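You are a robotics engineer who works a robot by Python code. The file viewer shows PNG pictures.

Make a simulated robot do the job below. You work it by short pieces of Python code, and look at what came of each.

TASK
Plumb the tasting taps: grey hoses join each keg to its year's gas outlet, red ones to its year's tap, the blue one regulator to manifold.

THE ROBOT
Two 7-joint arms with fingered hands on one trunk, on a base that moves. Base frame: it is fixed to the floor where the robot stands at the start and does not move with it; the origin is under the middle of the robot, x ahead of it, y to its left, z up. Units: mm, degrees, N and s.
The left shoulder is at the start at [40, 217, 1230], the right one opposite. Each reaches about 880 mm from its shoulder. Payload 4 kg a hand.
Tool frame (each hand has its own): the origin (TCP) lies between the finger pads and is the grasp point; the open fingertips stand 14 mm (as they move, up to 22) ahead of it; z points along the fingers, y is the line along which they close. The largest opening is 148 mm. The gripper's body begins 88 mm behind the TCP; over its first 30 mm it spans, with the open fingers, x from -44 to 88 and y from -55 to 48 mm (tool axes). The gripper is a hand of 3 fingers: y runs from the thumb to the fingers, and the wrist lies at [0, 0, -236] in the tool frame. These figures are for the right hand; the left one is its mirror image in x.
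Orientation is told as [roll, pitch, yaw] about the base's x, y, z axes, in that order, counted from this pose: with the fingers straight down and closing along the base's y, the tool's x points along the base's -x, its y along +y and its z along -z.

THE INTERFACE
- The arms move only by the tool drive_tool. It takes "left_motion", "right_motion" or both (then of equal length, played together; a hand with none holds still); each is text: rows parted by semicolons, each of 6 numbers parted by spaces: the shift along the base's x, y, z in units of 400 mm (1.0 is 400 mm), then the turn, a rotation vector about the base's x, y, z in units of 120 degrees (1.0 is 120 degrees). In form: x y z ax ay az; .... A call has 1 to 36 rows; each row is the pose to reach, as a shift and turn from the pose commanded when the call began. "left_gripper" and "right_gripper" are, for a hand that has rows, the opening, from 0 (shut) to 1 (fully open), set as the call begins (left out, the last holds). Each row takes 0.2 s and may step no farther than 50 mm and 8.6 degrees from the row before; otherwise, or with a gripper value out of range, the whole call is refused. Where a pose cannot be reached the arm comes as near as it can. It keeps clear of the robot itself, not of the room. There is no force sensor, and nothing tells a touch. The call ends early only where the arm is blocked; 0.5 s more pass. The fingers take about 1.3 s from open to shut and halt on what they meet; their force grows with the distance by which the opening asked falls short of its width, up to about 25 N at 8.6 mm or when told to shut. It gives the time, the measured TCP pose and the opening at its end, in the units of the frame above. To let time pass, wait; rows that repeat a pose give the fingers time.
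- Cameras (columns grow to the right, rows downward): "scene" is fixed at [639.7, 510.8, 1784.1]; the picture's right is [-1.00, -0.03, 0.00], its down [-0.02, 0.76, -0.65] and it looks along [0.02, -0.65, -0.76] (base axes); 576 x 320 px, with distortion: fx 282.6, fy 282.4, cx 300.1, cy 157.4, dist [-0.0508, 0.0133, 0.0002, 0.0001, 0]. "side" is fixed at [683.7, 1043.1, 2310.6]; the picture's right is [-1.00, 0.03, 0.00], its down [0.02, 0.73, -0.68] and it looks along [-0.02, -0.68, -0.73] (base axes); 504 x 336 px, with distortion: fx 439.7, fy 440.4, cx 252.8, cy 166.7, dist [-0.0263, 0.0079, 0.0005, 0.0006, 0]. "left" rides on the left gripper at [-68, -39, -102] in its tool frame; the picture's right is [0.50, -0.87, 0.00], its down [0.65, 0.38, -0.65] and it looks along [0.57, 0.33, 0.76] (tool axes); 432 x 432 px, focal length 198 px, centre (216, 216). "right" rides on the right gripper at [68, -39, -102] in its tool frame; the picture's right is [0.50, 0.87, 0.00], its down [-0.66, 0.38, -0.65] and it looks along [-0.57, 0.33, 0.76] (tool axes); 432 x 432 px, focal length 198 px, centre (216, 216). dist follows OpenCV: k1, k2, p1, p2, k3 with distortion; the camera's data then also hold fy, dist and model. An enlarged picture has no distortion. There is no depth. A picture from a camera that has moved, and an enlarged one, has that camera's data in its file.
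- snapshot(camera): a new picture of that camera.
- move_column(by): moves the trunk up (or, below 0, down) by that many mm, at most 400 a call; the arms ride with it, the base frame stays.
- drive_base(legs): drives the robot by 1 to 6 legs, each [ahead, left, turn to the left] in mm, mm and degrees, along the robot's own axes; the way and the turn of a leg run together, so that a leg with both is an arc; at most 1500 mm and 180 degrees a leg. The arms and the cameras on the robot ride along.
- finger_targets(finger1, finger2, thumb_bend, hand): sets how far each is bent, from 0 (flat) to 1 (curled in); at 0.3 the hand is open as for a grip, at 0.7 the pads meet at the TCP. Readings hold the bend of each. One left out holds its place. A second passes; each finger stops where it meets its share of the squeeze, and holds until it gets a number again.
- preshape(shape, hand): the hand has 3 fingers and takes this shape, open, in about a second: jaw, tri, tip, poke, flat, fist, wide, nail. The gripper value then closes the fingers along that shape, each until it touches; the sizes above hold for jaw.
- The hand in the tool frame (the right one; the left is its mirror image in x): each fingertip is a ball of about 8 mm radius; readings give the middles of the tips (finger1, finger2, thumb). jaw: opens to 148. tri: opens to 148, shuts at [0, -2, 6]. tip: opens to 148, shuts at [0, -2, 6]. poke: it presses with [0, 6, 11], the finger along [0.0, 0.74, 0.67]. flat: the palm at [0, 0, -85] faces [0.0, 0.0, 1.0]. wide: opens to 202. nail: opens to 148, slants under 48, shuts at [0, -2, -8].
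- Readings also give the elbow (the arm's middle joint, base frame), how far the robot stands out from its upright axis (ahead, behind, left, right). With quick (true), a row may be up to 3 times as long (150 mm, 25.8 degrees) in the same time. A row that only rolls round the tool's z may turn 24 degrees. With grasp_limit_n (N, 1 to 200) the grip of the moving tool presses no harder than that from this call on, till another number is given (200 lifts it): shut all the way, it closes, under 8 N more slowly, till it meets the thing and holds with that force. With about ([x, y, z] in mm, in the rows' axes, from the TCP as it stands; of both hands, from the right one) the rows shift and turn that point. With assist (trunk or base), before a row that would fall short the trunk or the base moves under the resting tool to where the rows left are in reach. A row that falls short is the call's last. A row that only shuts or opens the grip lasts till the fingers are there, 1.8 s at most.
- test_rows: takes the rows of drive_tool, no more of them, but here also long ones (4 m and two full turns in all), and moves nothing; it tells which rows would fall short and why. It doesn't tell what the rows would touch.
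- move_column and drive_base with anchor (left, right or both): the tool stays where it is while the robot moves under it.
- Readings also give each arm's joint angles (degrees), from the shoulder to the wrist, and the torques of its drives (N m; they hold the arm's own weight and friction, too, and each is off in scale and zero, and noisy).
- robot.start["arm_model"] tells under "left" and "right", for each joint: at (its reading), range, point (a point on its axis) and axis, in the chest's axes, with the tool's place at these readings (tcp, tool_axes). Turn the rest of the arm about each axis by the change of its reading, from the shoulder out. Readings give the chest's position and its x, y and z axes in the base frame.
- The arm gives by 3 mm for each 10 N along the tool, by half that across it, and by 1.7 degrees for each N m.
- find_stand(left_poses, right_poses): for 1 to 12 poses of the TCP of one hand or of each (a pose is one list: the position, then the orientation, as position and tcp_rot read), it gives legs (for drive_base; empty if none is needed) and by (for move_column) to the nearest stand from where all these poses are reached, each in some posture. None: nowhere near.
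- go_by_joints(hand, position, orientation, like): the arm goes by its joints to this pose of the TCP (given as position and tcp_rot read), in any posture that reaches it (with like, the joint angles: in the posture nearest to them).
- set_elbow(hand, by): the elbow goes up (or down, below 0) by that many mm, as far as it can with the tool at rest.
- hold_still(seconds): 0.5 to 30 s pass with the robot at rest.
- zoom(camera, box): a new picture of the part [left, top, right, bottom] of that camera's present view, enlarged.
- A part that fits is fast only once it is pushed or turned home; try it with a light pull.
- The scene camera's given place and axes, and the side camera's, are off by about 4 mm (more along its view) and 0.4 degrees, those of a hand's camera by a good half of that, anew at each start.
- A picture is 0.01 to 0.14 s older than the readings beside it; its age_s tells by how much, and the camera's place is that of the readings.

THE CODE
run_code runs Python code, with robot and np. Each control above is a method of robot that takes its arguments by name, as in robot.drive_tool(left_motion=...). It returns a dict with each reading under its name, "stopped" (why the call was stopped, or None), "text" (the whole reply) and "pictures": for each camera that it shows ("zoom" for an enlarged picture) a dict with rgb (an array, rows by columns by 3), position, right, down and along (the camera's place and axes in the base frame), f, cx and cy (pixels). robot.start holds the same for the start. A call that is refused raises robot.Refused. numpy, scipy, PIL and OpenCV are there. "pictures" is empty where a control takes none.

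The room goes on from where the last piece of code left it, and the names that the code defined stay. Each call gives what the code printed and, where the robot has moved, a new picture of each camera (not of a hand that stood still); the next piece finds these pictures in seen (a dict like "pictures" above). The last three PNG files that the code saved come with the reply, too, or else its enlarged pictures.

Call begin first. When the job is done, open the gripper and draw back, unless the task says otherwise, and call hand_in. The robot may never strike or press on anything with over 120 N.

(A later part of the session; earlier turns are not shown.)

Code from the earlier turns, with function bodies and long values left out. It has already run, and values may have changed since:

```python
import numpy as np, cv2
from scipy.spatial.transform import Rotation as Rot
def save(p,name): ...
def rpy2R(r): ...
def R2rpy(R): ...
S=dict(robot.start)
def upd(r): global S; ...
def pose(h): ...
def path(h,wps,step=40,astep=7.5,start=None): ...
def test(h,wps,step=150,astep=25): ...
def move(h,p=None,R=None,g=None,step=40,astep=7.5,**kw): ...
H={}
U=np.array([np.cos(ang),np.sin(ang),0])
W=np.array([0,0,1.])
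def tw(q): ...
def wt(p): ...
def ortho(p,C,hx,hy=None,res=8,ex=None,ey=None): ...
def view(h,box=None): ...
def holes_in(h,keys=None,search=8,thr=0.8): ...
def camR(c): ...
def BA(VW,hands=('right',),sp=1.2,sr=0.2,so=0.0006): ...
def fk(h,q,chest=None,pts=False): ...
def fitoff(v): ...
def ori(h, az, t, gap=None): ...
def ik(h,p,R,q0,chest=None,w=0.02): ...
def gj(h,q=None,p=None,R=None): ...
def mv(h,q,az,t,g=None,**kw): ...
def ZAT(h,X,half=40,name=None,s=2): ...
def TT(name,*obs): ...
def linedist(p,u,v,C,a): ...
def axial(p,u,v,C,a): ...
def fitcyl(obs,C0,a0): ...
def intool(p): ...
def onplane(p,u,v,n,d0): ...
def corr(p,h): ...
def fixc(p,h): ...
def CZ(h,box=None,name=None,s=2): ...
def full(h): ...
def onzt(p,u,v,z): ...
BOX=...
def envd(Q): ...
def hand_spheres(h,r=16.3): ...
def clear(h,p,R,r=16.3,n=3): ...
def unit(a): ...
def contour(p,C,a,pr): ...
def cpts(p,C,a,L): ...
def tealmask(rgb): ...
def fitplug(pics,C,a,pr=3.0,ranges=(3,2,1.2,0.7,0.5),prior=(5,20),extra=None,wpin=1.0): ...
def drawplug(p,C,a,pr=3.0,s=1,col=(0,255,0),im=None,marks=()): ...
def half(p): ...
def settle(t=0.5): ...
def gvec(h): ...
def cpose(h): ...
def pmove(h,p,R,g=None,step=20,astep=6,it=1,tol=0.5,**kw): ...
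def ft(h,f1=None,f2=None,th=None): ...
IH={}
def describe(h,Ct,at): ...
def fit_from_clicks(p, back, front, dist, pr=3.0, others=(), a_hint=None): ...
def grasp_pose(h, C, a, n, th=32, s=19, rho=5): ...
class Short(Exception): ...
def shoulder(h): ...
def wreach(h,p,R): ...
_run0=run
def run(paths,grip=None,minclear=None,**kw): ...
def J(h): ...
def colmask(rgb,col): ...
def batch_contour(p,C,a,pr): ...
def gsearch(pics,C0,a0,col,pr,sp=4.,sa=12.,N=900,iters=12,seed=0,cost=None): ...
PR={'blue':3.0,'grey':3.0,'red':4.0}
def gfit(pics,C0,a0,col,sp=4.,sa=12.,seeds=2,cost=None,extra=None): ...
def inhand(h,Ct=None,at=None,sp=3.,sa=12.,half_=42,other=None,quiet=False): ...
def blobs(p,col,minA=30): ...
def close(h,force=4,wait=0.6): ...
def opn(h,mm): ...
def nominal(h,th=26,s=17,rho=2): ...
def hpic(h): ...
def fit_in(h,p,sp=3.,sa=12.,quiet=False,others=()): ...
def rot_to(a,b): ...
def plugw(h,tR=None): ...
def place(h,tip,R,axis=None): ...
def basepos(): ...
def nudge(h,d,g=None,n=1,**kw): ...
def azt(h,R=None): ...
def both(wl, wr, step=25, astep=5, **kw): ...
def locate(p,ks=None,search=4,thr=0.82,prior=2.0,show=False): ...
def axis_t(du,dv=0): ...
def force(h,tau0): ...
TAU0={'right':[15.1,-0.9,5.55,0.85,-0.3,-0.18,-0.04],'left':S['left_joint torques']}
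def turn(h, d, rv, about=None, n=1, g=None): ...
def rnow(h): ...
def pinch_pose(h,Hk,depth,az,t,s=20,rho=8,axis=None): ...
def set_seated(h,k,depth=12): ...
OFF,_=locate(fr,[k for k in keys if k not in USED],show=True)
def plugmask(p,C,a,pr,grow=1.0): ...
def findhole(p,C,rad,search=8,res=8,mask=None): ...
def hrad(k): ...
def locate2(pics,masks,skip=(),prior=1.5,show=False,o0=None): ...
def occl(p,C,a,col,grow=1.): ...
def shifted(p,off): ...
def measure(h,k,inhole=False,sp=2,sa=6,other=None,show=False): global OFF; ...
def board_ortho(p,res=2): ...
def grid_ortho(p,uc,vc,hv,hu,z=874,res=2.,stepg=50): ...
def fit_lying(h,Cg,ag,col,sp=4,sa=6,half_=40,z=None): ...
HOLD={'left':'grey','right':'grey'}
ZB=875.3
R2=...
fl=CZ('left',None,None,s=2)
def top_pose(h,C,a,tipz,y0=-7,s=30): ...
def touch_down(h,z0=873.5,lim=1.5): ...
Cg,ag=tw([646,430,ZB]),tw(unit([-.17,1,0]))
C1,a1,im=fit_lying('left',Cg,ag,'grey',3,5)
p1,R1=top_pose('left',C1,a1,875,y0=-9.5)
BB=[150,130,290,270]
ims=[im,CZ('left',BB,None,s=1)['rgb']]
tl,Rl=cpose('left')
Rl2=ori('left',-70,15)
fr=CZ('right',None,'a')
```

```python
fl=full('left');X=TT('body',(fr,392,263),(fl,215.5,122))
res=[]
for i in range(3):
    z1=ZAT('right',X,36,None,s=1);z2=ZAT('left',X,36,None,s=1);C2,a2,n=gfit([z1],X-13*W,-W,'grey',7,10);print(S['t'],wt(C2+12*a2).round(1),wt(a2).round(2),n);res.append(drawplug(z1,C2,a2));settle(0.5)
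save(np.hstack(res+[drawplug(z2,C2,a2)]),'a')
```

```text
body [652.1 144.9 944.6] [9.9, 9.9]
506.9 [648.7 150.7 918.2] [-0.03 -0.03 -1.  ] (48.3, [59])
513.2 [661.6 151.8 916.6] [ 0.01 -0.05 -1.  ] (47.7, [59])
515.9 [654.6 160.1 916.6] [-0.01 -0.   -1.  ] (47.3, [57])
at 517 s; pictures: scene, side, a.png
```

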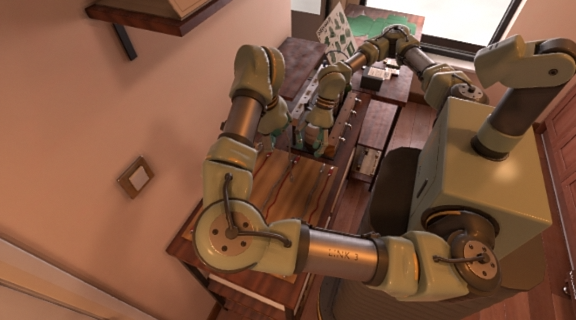

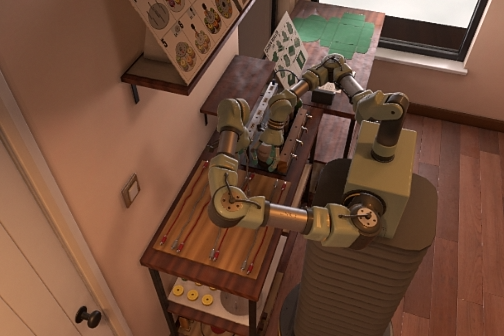

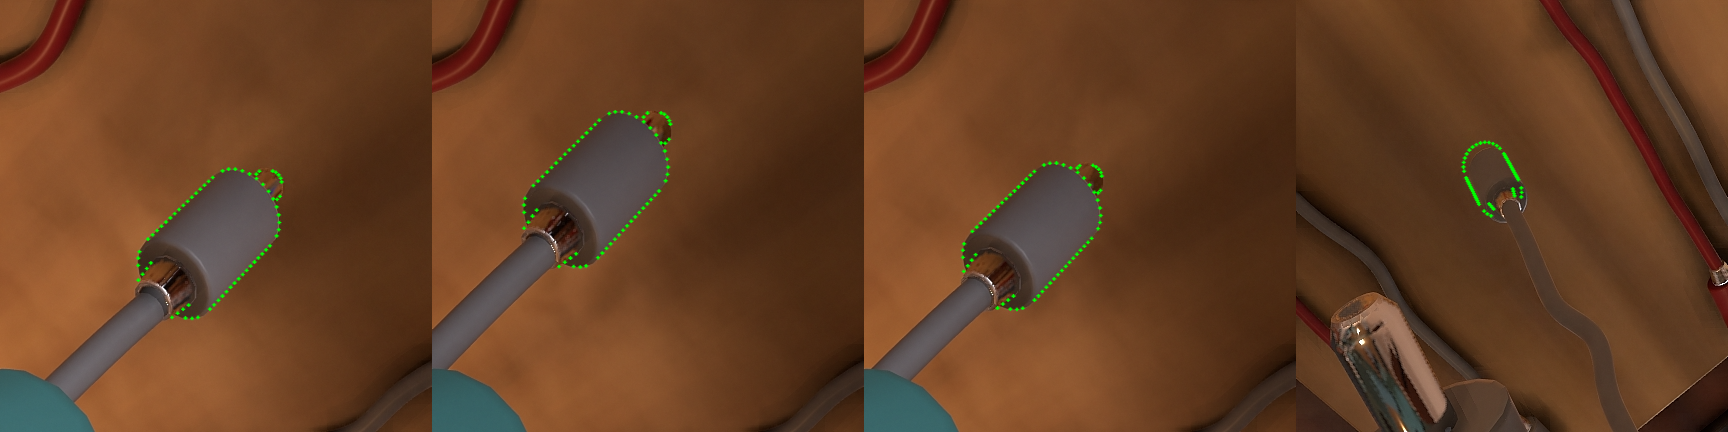

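```python
nudge('left',tw([0,0,-53]),n=8);settle(0.8)
def fit_standing(h,tipg,col,sp=7,sa=8,half_=40,zt=868.):
    a0=-W;C0=np.array(tipg)+12*W;p=ZAT(h,C0+10*W,half_,None,s=1)
    cost=lambda C,a:(((C+12*a)[:,2]-zt)/2.)**2*.7
    C,a,n=gfit([p],C0,a0,col,sp,sa,cost=cost);print('standing tip',wt(C+12*a).round(1),wt(a).round(2),n);return C,a,drawplug(p,C,a,PR[col])
def take_standing(h,C,a,az,th=32,s=18,rho=5,force_=6,col=None,back=40):
    col=col or HOLD[h];dirn=tw([np.cos(np.radians(az)),np.sin(np.radians(az)),0]);pg,Rg,ng=grasp_pose(h,C,a,dirn,th=th,s=s,rho=rho);cpose(h)
    run({h:path(h,[(pg-(back+20)*ng+W*70,Rg),(pg-back*ng+W*15,Rg),(pg+W*3,Rg)],22,6)},grip={h:40/148})
    p=hpic(h);t,R=p['tcp'];IH[h]=(R.T@(C-t),R.T@a);im=fit_in(h,p,4,8);C,a=t+R@IH[h][0],R@IH[h][1];print(wt(C+12*a).round(1),wt(a).round(2))
    return C,a,dirn,im
def finish_take(h,C,a,dirn,th=32,s=18,rho=5,force_=6):
    pg,_,ng=grasp_pose(h,C,a,dirn,th=th,s=s,rho=rho);t,R=cpose(h);nudge(h,pg-t,g=26/148)
    close(h,force_,0.5);IH[h]=nominal(h,20,s-2,rho-1);return fit_in(h,hpic(h),3,12)
HB={'right':[170,135,260,225],'left':[172,135,262,225]}
C2,a2,im=fit_standing('right',tw([655,155,868]),'grey')
C2,a2,dirn,im2=take_standing('right',C2,a2,75)
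save(np.hstack([im,im2]),'a')
```

```text
standing tip [655.6 152.7 866.9] [ 0.   -0.01 -1.  ] (46.6, [53])
(47.8, [67]) right theta 32.6 side 0.1 s [-2.1 20.8 20.2] d [25.6 26.  25.2] rho 4.1 lat 0.6 tip [ 9.5  4.7 28.9]
[656.4 150.5 869.1] [ 0.   -0.02 -1.  ]
at 522 s; pictures: scene, right, left, side, a.png
```

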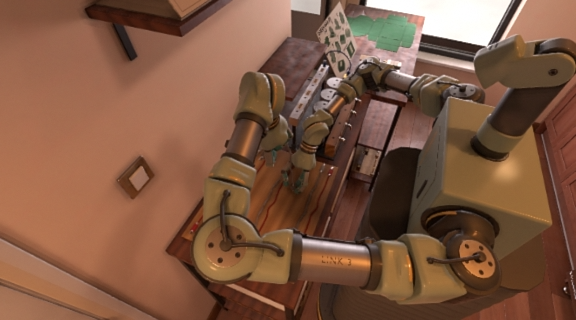

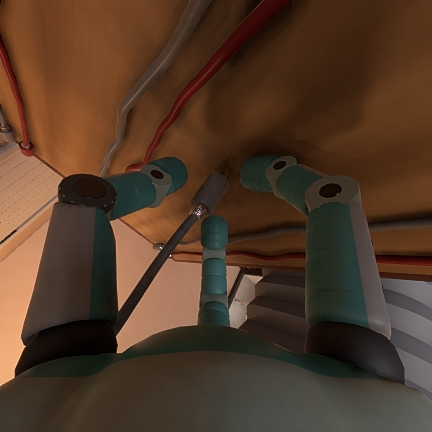

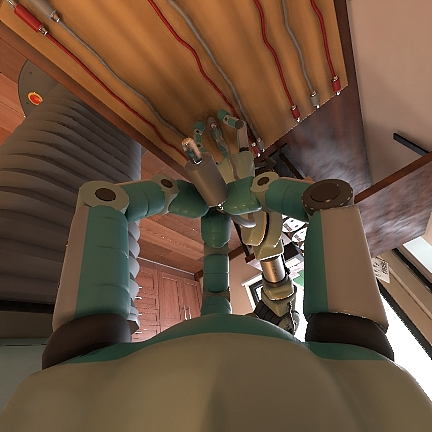

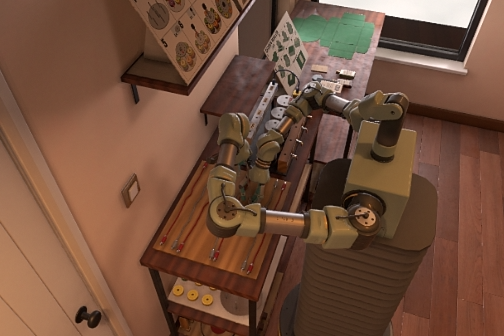

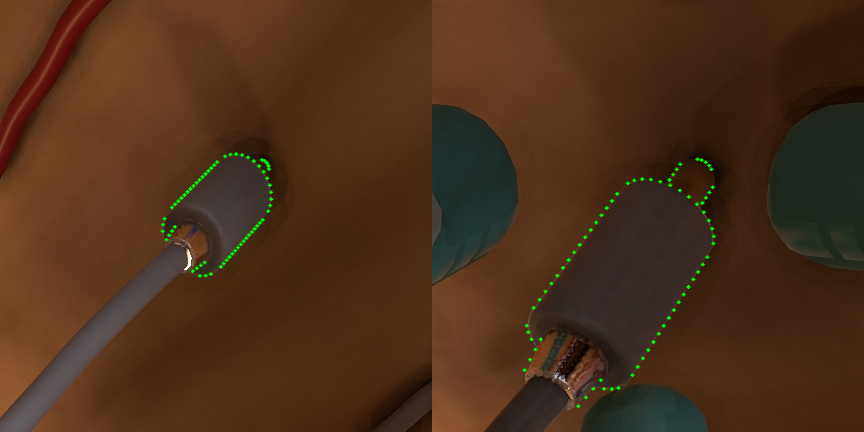

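```python
pg,_,ng=grasp_pose('right',C2,a2,dirn,th=32,s=20,rho=4);t,R=cpose('right');nudge('right',pg-t,g=24/148,grasp_limit_n=6)
IH['right']=(R.T@(C2-pg),R.T@a2);ims=[]
for f1,f2 in((0.655,0.655),(0.664,0.667),(0.667,0.675)):
    ft('right',f1,f2,f2);ims.append(fit_in('right',hpic('right'),2,8))
save(np.hstack(ims),'a')
```

```text
None [0.65, 0.65, 0.65] r [17.6 17.7 18.1] [[14.8, 9.5, 6.2], [-15.4, 8.8, 5.8], [0.3, -18.1, 5.5]]
(34.1, [40]) right theta 33.0 side 1.7 s [ 5.9 21.1 20.4] d [18.4 15.1 16.8] rho 4.5 lat -0.5 tip [10.4  5.6 31.2]
None [0.66, 0.66, 0.66] r [15.5 16.2 14.6] [[13.3, 8.0, 6.2], [-13.5, 8.9, 6.5], [0.0, -14.6, 5.9]]
(30.2, [34]) right theta 29.5 side 3.1 s [ 7.9 19.6 18.7] d [15.3 14.  14.5] rho 2.2 lat -1.1 tip [10.6  5.6 31.1]
None [0.66, 0.65, 0.68] r [15.5 15.6 13.7] [[13.3, 8.0, 6.2], [-13.6, 7.6, 6.8], [-0.4, -13.7, 6.7]]
(27.9, [34]) right theta 31.2 side 3.1 s [ 7.7 20.  18.3] d [15.5 12.6 14.1] rho 2.6 lat -1.7 tip [10.8  6.4 31. ]
at 526 s; pictures: scene, right, side, a.png
```

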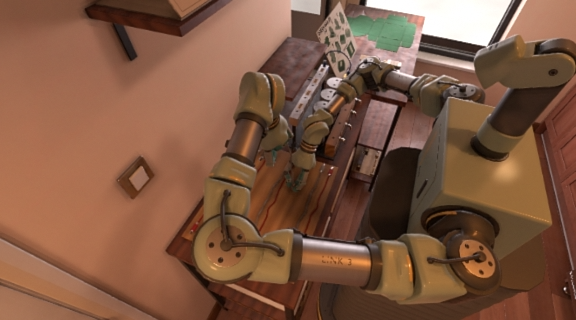

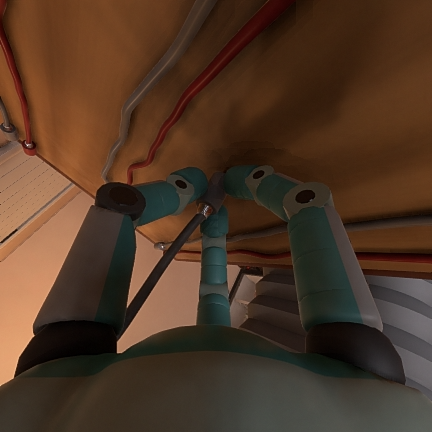

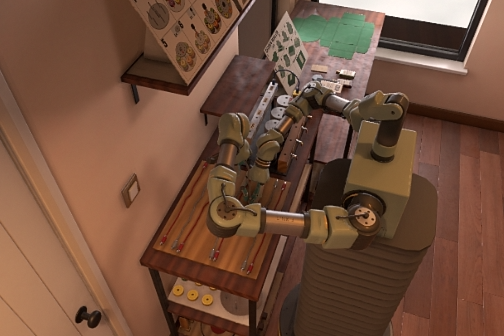

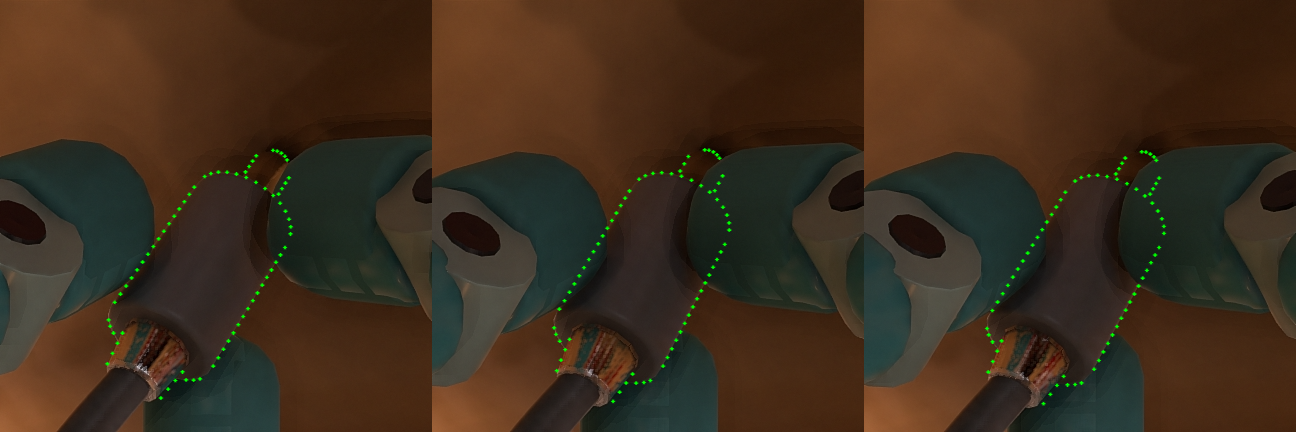

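```python
tl,Rl=cpose('left');tr,Rr=cpose('right');vb=basepos()[0][1]
both([(tl+tw([0,10,60]),Rl),(tw([690,340,1360]),ori('left',-80,30))],[(tr+W*70,Rr),(tw([650,170,1130]),ori('right',0,30))],verbose=True)
r=upd(robot.drive_base(legs=[[0,-30-vb,0]]));print(r['stopped'],basepos(),wt(pose('left')[0]),wt(pose('right')[0]))
save(fit_in('right',hpic('right'),2,8),'a')
```

```text
left at [ 690.4  343.  1358.8] err 3.3 mm 0.1 deg gap 7.3 J [106, 36, -70, 92, -101, 109, 9]
right at [ 650.8  171.7 1131.9] err 2.7 mm 0.2 deg gap 10.2 J [94, 27, -92, 131, -156, 116, 125]
None (array([188.81593041, -22.16132723]), -19.8) [ 688.78098861   72.94929559 1360.5       ] [ 651.34258623  -98.56284983 1131.2       ]
(32.5, [29]) right theta 29.7 side 2.4 s [ 8.8 20.7 19.1] d [16.1 13.1 14.5] rho 3.0 lat -2.5 tip [ 9.8  7.  32.2]
at 534 s; pictures: scene, right, left, side, a.png
```

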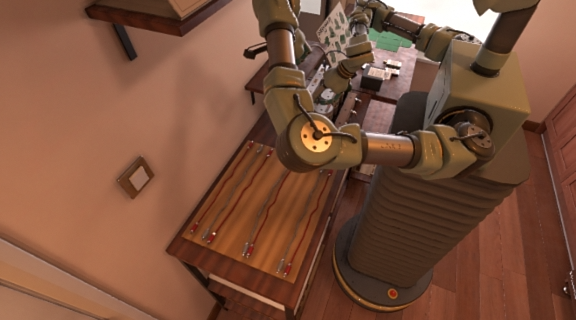

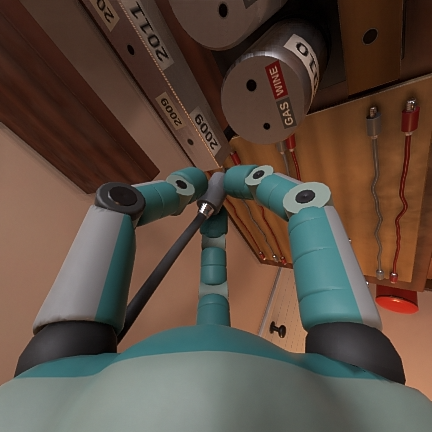

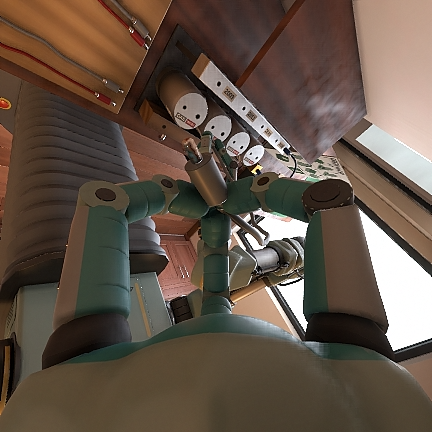

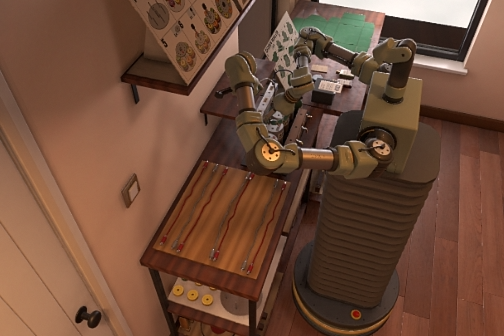

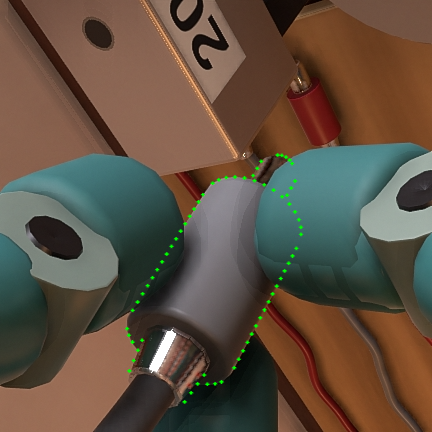

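```python
import inspect
for h in ('left','right'):
    p,R=pose(h); print(h, np.round(wt(p),1), J(h))
print(basepos())
```

```text
left [ 688.8   72.9 1360.5] [106, 36, -70, 91, -101, 109, 9]
right [ 651.3  -98.6 1131.2] [94, 27, -92, 131, -156, 116, 125]
(array([188.81593041, -22.16132723]), -19.8)
at 534 s; pictures: none, as the robot has not moved
```

```python
a=full('scene');b=full('side')
print(type(a))
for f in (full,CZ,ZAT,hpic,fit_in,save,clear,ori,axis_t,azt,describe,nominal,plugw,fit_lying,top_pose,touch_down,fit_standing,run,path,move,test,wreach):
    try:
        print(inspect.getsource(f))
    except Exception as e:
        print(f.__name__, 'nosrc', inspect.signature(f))
```

```text
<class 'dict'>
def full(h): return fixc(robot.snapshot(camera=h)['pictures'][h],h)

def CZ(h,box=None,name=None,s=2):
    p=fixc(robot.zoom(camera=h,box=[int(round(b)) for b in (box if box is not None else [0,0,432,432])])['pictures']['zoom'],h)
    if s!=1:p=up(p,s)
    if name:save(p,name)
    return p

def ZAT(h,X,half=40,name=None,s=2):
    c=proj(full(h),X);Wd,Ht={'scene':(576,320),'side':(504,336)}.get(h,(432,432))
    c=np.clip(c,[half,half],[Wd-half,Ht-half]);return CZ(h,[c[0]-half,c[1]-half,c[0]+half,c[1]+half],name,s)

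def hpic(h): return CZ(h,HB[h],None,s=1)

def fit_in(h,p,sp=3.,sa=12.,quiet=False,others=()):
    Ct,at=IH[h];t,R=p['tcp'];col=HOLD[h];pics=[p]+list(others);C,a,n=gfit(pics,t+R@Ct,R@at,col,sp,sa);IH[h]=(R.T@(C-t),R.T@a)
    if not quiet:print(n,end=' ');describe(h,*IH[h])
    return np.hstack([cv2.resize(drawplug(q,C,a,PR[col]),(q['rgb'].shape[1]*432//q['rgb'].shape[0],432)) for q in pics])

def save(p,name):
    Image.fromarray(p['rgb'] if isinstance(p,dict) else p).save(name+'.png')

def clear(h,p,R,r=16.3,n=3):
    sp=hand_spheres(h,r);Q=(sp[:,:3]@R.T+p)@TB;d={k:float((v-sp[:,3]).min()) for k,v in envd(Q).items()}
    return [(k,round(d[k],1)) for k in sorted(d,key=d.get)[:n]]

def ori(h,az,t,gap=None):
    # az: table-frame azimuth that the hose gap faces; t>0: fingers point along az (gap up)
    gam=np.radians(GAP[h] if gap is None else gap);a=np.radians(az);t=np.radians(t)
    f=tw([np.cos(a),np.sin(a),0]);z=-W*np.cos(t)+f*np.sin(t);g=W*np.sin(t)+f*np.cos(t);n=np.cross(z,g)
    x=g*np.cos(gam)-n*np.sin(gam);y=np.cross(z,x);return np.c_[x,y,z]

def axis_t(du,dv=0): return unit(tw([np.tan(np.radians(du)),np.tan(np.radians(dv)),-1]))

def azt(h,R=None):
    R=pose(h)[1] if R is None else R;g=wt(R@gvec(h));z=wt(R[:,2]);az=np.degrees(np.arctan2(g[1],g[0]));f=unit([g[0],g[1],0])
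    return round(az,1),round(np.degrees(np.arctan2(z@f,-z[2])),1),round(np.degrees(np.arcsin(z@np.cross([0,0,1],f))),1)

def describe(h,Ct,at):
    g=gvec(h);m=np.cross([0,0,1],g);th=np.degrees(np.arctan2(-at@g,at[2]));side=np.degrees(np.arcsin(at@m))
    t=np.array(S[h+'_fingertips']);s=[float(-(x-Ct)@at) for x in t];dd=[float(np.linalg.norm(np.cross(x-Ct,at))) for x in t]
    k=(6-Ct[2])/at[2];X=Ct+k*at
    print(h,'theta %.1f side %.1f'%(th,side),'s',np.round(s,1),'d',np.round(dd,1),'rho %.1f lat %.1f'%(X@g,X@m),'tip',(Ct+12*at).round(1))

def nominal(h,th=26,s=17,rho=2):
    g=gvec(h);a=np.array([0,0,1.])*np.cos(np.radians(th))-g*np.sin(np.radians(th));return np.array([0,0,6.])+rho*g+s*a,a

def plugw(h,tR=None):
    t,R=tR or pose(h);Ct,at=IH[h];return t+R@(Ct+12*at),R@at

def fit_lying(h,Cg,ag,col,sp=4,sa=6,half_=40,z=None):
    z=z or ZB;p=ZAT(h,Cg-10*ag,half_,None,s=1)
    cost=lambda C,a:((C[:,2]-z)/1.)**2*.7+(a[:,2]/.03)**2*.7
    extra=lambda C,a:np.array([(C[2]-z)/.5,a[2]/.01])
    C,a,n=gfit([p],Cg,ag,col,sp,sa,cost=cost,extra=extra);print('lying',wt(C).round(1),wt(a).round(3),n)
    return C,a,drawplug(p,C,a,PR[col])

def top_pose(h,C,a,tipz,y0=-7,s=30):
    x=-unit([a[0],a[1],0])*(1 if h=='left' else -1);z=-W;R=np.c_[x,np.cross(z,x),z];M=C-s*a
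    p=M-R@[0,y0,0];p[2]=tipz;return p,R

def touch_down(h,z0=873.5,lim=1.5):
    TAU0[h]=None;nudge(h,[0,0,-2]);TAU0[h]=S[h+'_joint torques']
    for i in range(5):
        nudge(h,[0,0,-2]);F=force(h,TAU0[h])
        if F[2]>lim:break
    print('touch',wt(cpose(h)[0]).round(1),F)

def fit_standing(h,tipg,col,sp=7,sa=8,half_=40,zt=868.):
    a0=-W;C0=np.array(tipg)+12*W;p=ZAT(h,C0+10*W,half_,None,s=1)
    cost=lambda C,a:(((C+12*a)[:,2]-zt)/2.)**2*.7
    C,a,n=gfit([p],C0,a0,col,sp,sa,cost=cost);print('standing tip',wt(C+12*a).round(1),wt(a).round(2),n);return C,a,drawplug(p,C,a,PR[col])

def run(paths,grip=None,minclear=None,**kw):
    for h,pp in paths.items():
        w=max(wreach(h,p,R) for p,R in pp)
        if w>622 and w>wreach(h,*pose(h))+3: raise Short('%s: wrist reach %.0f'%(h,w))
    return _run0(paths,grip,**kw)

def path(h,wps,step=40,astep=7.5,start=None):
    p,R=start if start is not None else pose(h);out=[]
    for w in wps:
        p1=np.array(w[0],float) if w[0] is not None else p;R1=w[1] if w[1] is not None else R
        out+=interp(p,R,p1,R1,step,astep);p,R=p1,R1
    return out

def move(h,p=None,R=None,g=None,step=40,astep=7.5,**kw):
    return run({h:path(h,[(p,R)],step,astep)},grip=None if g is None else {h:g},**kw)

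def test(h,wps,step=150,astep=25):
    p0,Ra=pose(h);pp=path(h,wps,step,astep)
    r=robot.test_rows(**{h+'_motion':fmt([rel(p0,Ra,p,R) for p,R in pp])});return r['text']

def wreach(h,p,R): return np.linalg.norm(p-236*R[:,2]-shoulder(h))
at 534 s; pictures: none, as the robot has not moved
```

```python
a=CZ('scene',[0,0,576,320],'a',s=2);b=CZ('side',[60,60,444,316],'b',s=2)
im=fit_in('right',hpic('right'),3,8);save(np.hstack([im,full('right')['rgb'],full('left')['rgb']]),'c')
print(clear('right',*place('right',H['M0']+tw([-10,0,10]),ori('right',0,28),axis_t(2))))
p,R=place('right',H['M0']+tw([-10,0,10]),ori('right',0,28),axis_t(2));print(wt(p),azt('right',R),wreach('right',p,R))
```

```text
(32.9, [30]) right theta 29.5 side 2.3 s [ 8.8 20.5 19. ] d [16.  13.3 14.4] rho 2.8 lat -2.4 tip [ 9.8  7.  32.1]
[('shelf', 13.4), ('man', 22.9), ('keg0', 47.5)]
[ 724.31658664 -105.76547036 1078.56506272] (np.float64(-1.3), np.float64(31.5), np.float64(2.7)) 393.4826625057218
at 534 s; pictures: a.png, b.png, c.png
```

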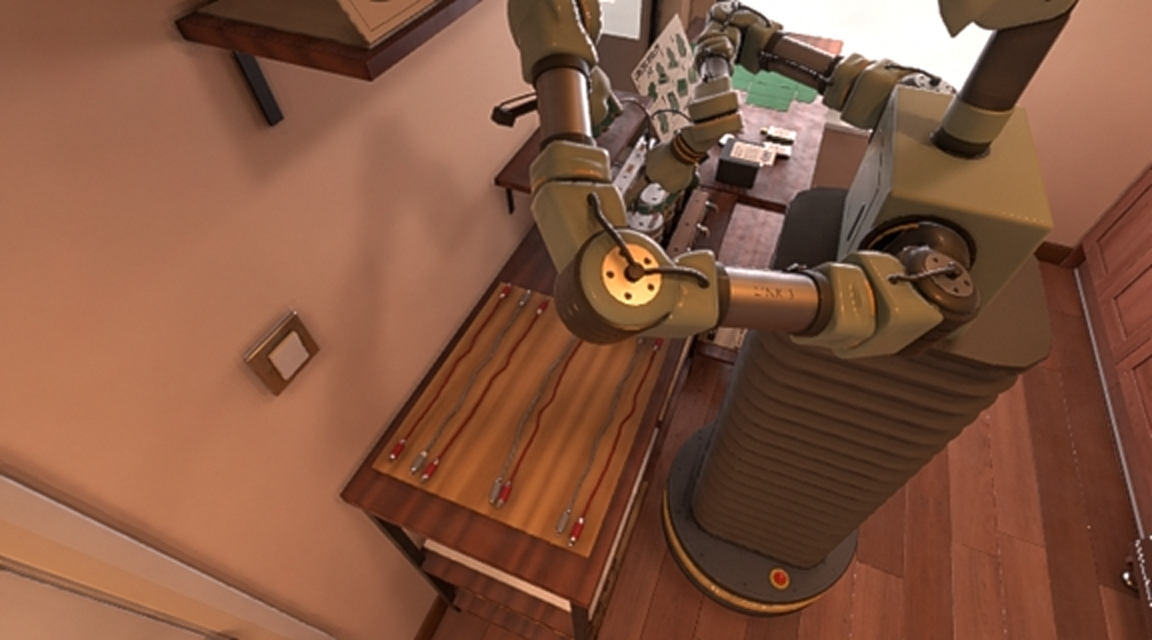

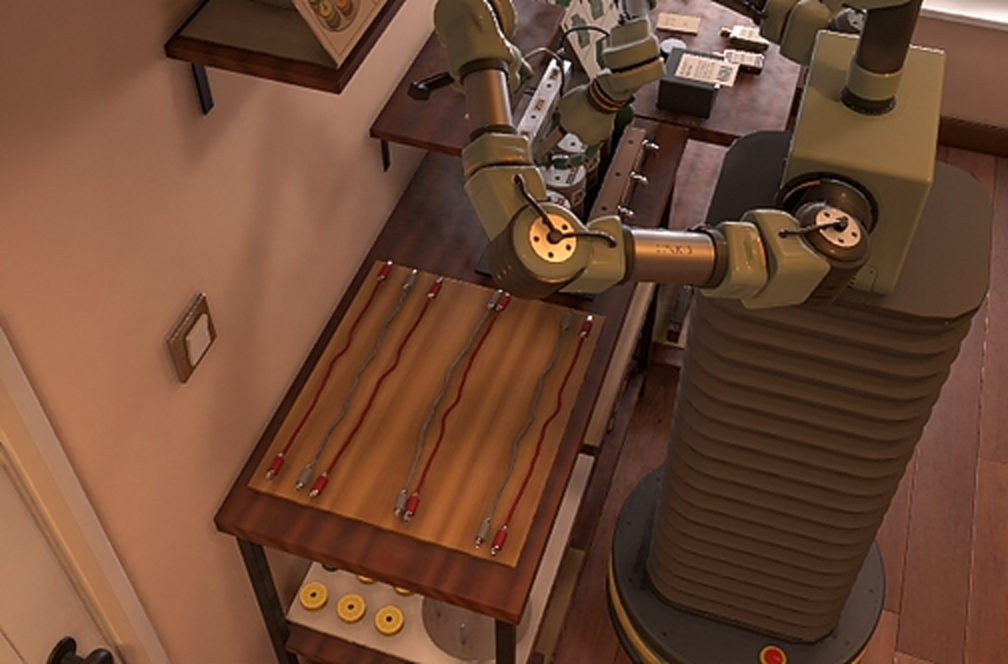

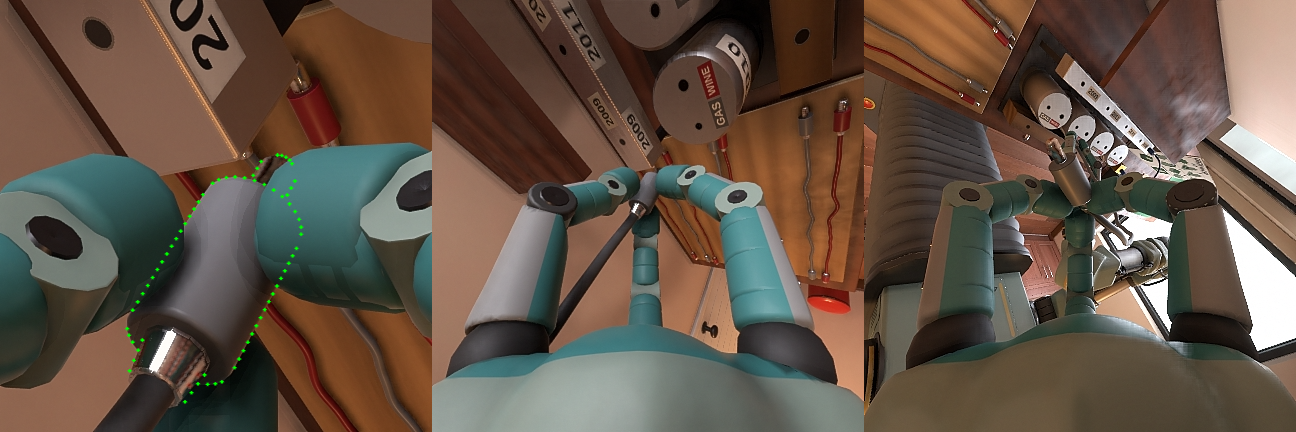

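```python
print(BOX.keys() if isinstance(BOX,dict) else BOX)
pl=tw([745,65,1315]);Rl=pose('left')[1]
print(clear('left',pl,Rl),wreach('left',pl,Rl))
p,R=place('right',H['M0']+tw([-8,0,12]),ori('right',0,28),axis_t(0))
both([(tw([720,70,1345]),None),(pl,None)],[(p+tw([-25,0,25]),R),(p,R)],step=15,astep=4)
settle(0.5)
TAU0['right']=S['right_joint torques']
e,tl,im=measure('right','M0');save(im,'a')
```

```text
dict_keys(['table', 'board', 'tap', 'taps', 'man', 'reg', 'bottle', 'shelf', 'wall', 'card', 'table2', 'box2'])
[('wall', 153.0), ('shelf', 258.4), ('man', 291.3)] 532.4657147627063
t 537 (32.6, [31]) tip-hole [-6.8 -0.4 11.5] tilt [0.5 0.1] off [-0.5  0.  -0.8] 4 True tcp [ 728.3 -106.2 1080.3] F [0. 0. 0.]
right theta 29.2 side 2.4 s [ 8.8 20.5 18.9] d [16.  13.3 14.5] rho 2.8 lat -2.4 tip [ 9.7  6.9 32.2]
at 537 s; pictures: scene, right, left, side, a.png
```

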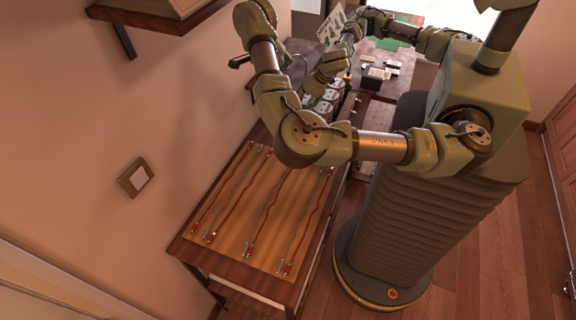

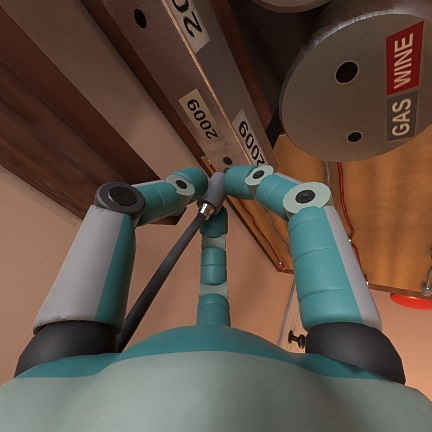

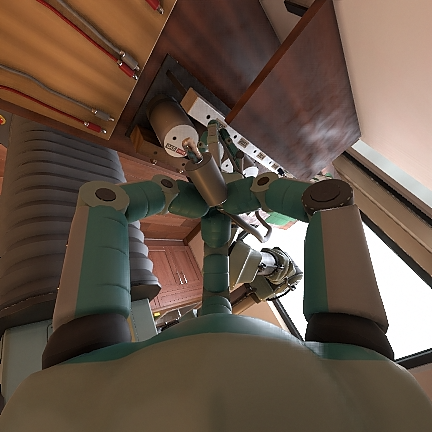

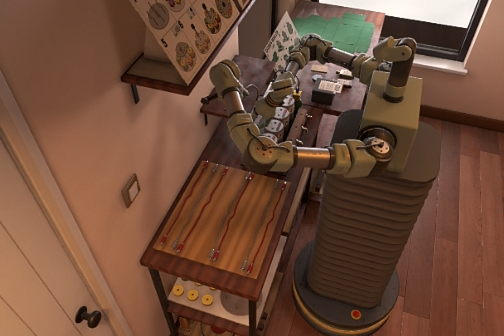

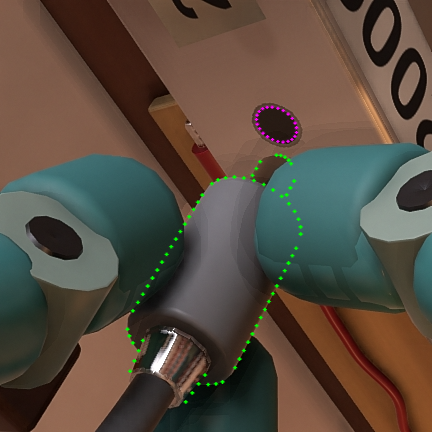

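```python
nudge('right',tw(np.array([0,0,2.5])-e),n=2)
e,tl,im=measure('right','M0');save(im,'a')
print(clear('right',*cpose('right')))
ZAT('left',H['M0']+W*15,36,'b',s=1.5)
```

```text
t 538 (33.5, [32]) tip-hole [0.3 0.1 2.8] tilt [ 0.3 -0.4] off [-0.3 -0.9  0.8] 3 False tcp [ 735.6 -105.5 1071.5] F [-0.3  0.5  0.6]
right theta 29.4 side 2.7 s [ 8.8 20.6 18.9] d [16.  13.2 14.5] rho 2.9 lat -2.4 tip [ 9.8  6.8 32.2]
[('shelf', 2.5), ('man', 15.5), ('keg0', 44.4)]
at 538 s; pictures: scene, right, side, a.png, b.png
```

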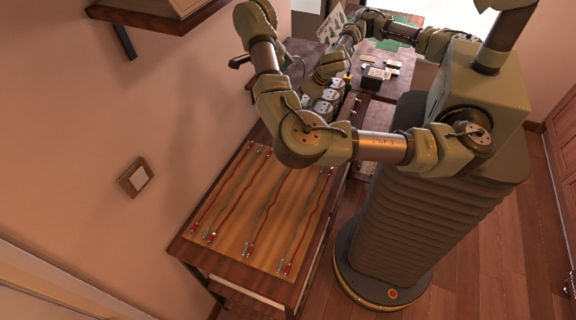

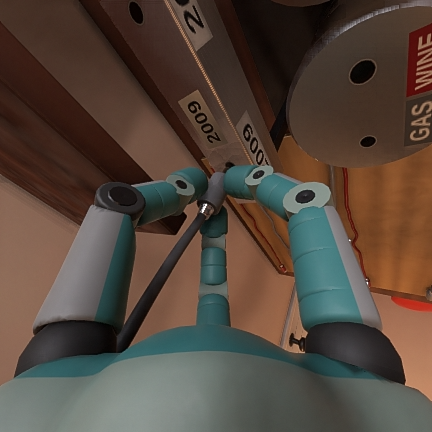

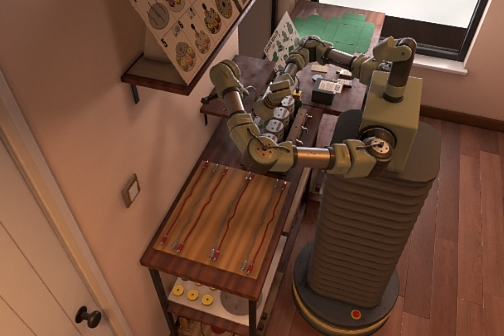

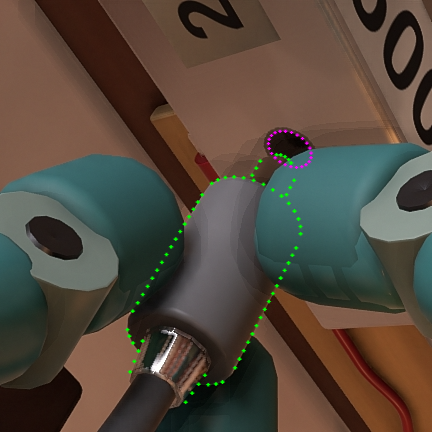

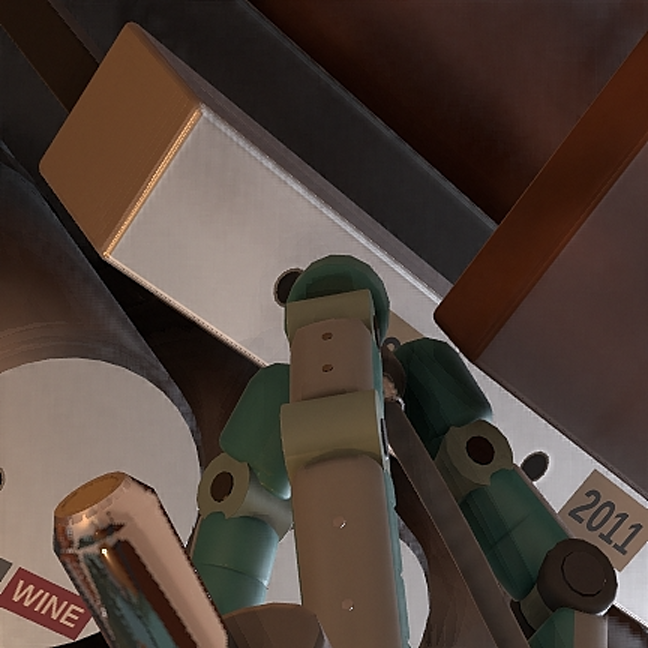

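```python
nudge('right',tw([-0.3,0.4,-4.5]))
e,tl,im1=measure('right','M0',True)
nudge('right',tw([0,0,-3.5]))
e,tl,im2=measure('right','M0',True);save(np.hstack([im1,im2]),'a')
print(clear('right',*cpose('right')))
```

```text
t 539 (31.6, [25]) tip-hole [-0.1  0.2 -1.2] tilt [-0.3 -1.1] off [ 0.1  0.  -0.1] 3 False tcp [ 735.5 -105.1 1067.3] F [-1.  -0.5  1.3]
right theta 30.0 side 3.6 s [ 8.4 20.6 18.5] d [15.8 13.2 14.5] rho 2.7 lat -2.4 tip [10.2  6.5 31.7]
t 539 (32.1, [27]) tip-hole [ 0.1 -0.  -3. ] tilt [ 0.6 -0.3] off [ 0.2  0.3 -0.3] 3 False tcp [ 735.4 -105.4 1065.2] F [-0.8  0.1  3. ]
right theta 29.1 side 2.7 s [ 8.3 20.  18.8] d [15.8 13.6 13.4] rho 2.6 lat -2.1 tip [ 9.7  6.5 31.6]
[('shelf', 2.5), ('man', 8.2), ('keg0', 37.4)]
at 539 s; pictures: scene, right, side, a.png
```

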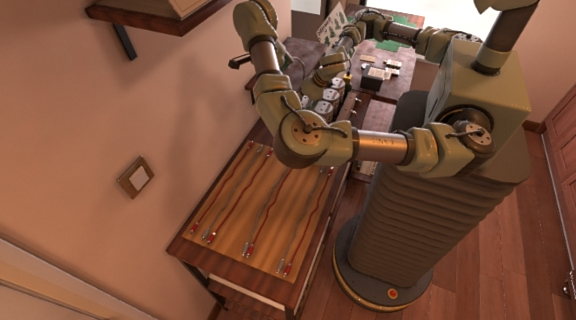

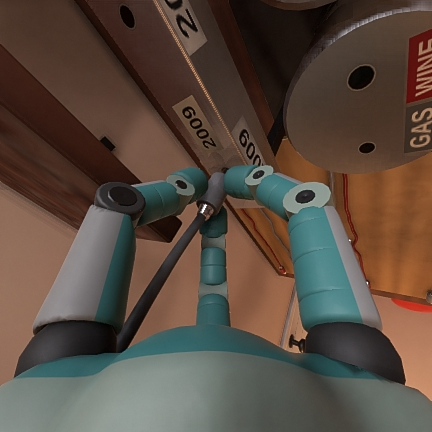

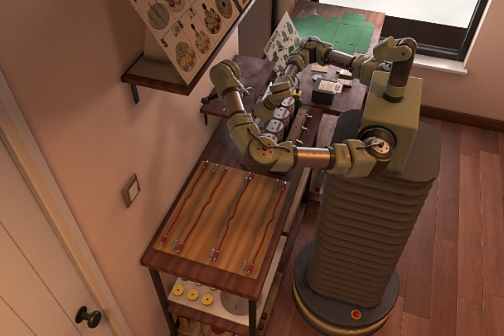

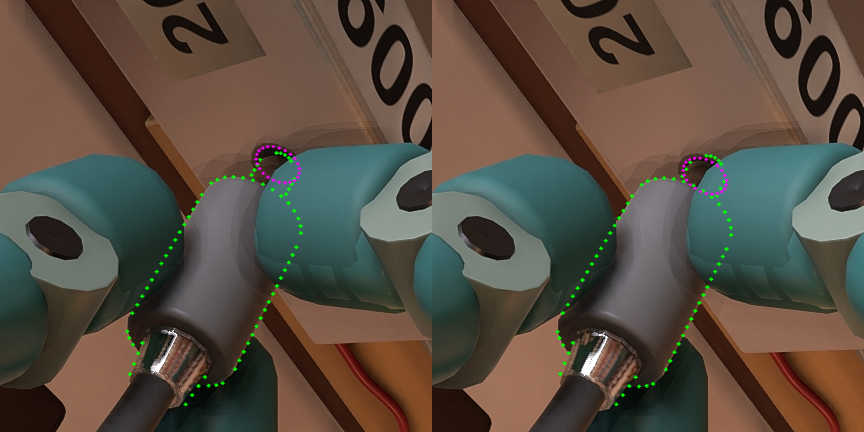

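```python
nudge('right',tw([0,0.2,-3]))
e,tl,im1=measure('right','M0',True)
save(im1,'a')
```

```text
t 540 (30.3, [29]) tip-hole [-0.  -0.1 -3.9] tilt [-0.5 -1.6] off [ 0.2  0.6 -0.5] 3 False tcp [ 735.8 -104.9 1063.4] F [-0.5 -0.8  4.8]
right theta 30.4 side 4.1 s [ 7.  19.6 17.7] d [15.6 13.5 13.4] rho 2.7 lat -2.1 tip [10.1  5.9 30.5]
at 540 s; pictures: scene, side, a.png
```

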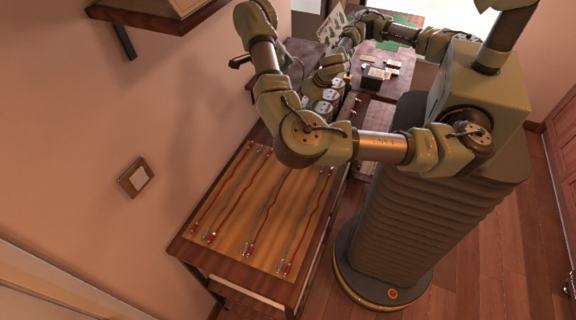

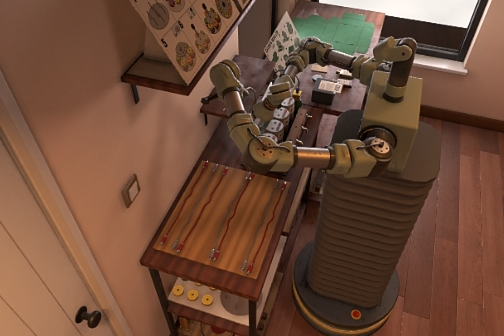

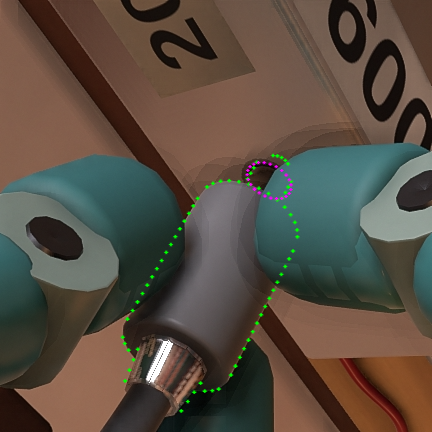

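```python
h='right';k='M0'
nudge(h,[0,0,2])
ft(h,.66,.635,.635)
e,tl,im1=measure(h,k,True)
save(im1,'a')
p,R=pinch_pose(h,H[k]+OFF,-e[2],0,27,s=33.5,rho=6.5,axis=axis_t(*tl));print(wt(p),wt(pose(h)[0]),clear(h,p,R,r=18))
```

```text
None [0.66, 0.63, 0.64] r [15.5 20.6 21.6] [[13.3, 8.0, 6.2], [-18.0, 10.1, 5.3], [-0.2, -21.6, 6.4]]
t 542 (36.4, [39]) tip-hole [-0.  -0.1 -4.3] tilt [ 0.1 -1.4] off [ 0.2  0.4 -0.3] 3 False tcp [ 735.3 -105.2 1062.6] F [ 0.4  0.7 -0.6]
right theta 29.6 side 4.0 s [ 6.8 21.6 18.4] d [16.  16.2 22.4] rho 2.9 lat -2.5 tip [ 9.3  5.9 30.5]
[ 732.52332986 -101.75929638 1078.32613484] [ 735.56184604 -105.22590296 1063.2       ] [('shelf', 4.1), ('man', 21.5), ('keg0', 48.7)]
at 542 s; pictures: scene, right, side, a.png
```

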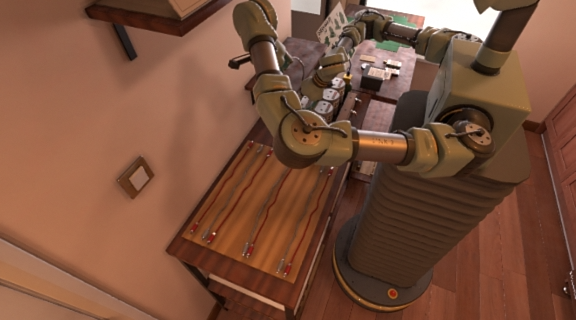

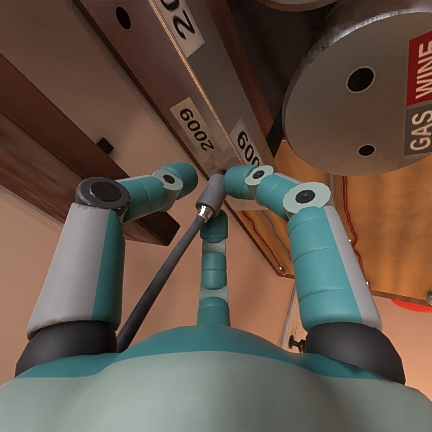

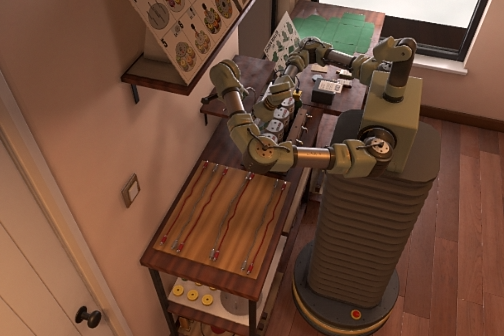

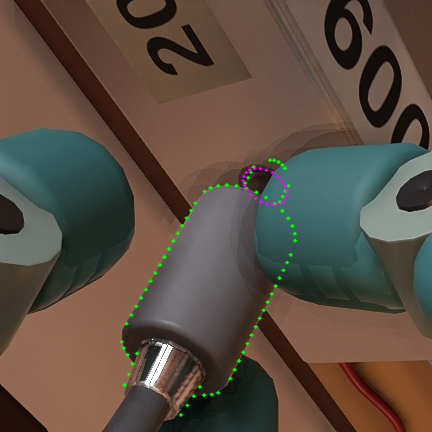

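```python
def set_std(h,k,depth,tl):
    t,R=cpose(h);a=axis_t(*tl);IH[h]=(R.T@(H[k]+OFF+a*(depth-12)-t),R.T@a)
dep=-e[2]
t0,R0=pose(h)
run({h:path(h,[(t0+tw([-2,1.5,0]),None),(p,R)],8,3)},verbose=False);print(pmove(h,p,R))
set_std(h,k,dep,tl)
e,tl,im1=measure(h,k,True)
nudge(h,[0,0,0],grasp_limit_n=25)
ft(h,.67,.665,.665)
TAU0[h]=S[h+'_joint torques']
ft(h,None,.685,.685)
e,tl,im2=measure(h,k,True)
save(np.hstack([im1,im2]),'a')
```

```text
right at [ 733.5 -103.5 1077.1] err 2.4 mm 31.0 deg gap 16.4 J [88, 27, -95, 112, -152, 101, 118]
Traceback (most recent call last):
  File "code115", line 6, in <module>
    run({h:path(h,[(t0+tw([-2,1.5,0]),None),(p,R)],8,3)},verbose=False);print(pmove(h,p,R))
                                                                              ~~~~~^^^^^^^
  File "code34", line 5, in pmove
    cpose(h);r=run({h:path(h,[(p,R)],step,astep)},grip=None if g is None else {h:g},verbose=False,**kw)
               ~~~^^^^^^^^^^^^^^^^^^^^^^^^^^^^^^^^^^^^^^^^^^^^^^^^^^^^^^^^^^^^^^^^^^^^^^^^^^^^^^^^^^^^^
  File "code49", line 9, in run
    return _run0(paths,grip,**kw)
  File "code47", line 18, in run
    if ep>tol[0] or er>tol[1]:raise Short('off target')
                              ^^^^^^^^^^^^^^^^^^^^^^^^^
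Short: off target
at 547 s; pictures: scene, right, side
```

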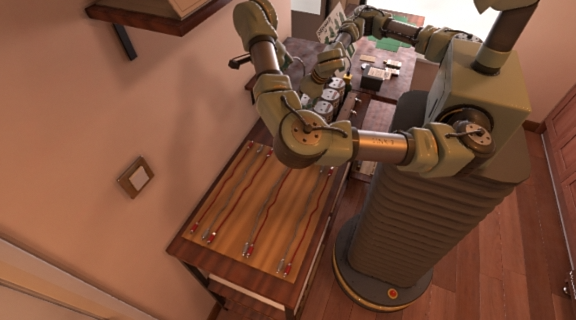

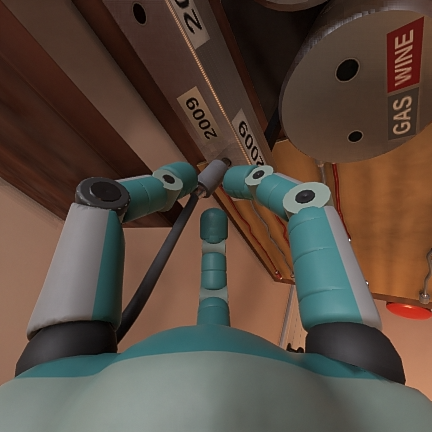

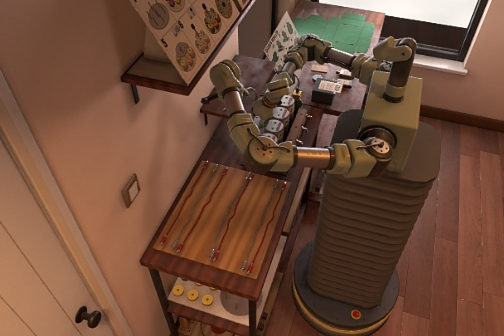

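```python
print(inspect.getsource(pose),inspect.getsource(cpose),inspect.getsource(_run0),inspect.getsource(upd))
print(R0,S['right_tcp_rot'] if 'right_tcp_rot' in S else [k for k in S])
save(hpic('right'),'a')
```

```text
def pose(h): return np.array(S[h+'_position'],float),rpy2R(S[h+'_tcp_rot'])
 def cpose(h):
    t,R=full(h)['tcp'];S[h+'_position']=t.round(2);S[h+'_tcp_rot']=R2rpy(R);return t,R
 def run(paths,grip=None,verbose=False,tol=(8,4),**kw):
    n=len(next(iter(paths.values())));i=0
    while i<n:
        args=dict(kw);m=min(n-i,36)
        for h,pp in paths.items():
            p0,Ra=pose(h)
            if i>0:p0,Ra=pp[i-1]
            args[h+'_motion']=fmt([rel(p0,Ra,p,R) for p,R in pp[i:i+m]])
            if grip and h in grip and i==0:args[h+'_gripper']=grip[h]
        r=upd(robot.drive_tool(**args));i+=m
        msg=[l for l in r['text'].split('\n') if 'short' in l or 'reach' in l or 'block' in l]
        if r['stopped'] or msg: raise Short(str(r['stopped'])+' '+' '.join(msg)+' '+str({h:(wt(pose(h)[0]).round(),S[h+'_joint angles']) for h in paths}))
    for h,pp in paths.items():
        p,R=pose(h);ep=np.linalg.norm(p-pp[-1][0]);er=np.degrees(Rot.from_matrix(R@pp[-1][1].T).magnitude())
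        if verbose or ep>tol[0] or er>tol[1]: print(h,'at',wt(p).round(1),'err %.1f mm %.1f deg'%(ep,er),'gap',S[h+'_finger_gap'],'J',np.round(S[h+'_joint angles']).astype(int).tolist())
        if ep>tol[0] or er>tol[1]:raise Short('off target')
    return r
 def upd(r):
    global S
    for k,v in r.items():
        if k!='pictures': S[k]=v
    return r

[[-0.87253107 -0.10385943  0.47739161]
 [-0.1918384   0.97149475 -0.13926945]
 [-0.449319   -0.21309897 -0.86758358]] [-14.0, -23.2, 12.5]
at 547 s; pictures: a.png
```

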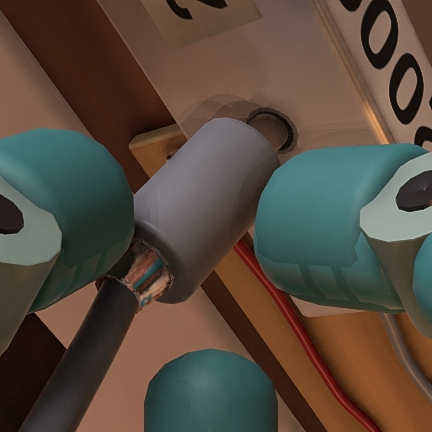

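```python
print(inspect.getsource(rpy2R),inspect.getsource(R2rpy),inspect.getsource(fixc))
R0=np.diag([-1.,1,-1])
upd(robot.hold_still(seconds=0.5))
tt,RR=cpose(h);print(wt(tt),azt(h,RR),wt(p),azt(h,R),S['right_tcp_rot'])
print(wt(fk(h,S[h+'_joint angles'])[0]),azt(h,fk(h,S[h+'_joint angles'])[1]))
```

```text
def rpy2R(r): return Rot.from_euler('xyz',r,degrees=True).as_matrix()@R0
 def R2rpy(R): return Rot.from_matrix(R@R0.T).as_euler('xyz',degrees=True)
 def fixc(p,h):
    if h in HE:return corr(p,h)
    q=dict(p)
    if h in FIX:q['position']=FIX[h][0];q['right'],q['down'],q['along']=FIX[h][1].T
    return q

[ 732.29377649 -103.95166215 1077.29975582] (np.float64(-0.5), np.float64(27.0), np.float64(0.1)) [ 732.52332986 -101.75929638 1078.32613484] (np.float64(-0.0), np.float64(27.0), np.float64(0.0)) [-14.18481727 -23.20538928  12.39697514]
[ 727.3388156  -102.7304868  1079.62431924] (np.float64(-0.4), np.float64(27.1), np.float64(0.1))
at 548 s; pictures: scene, side
```

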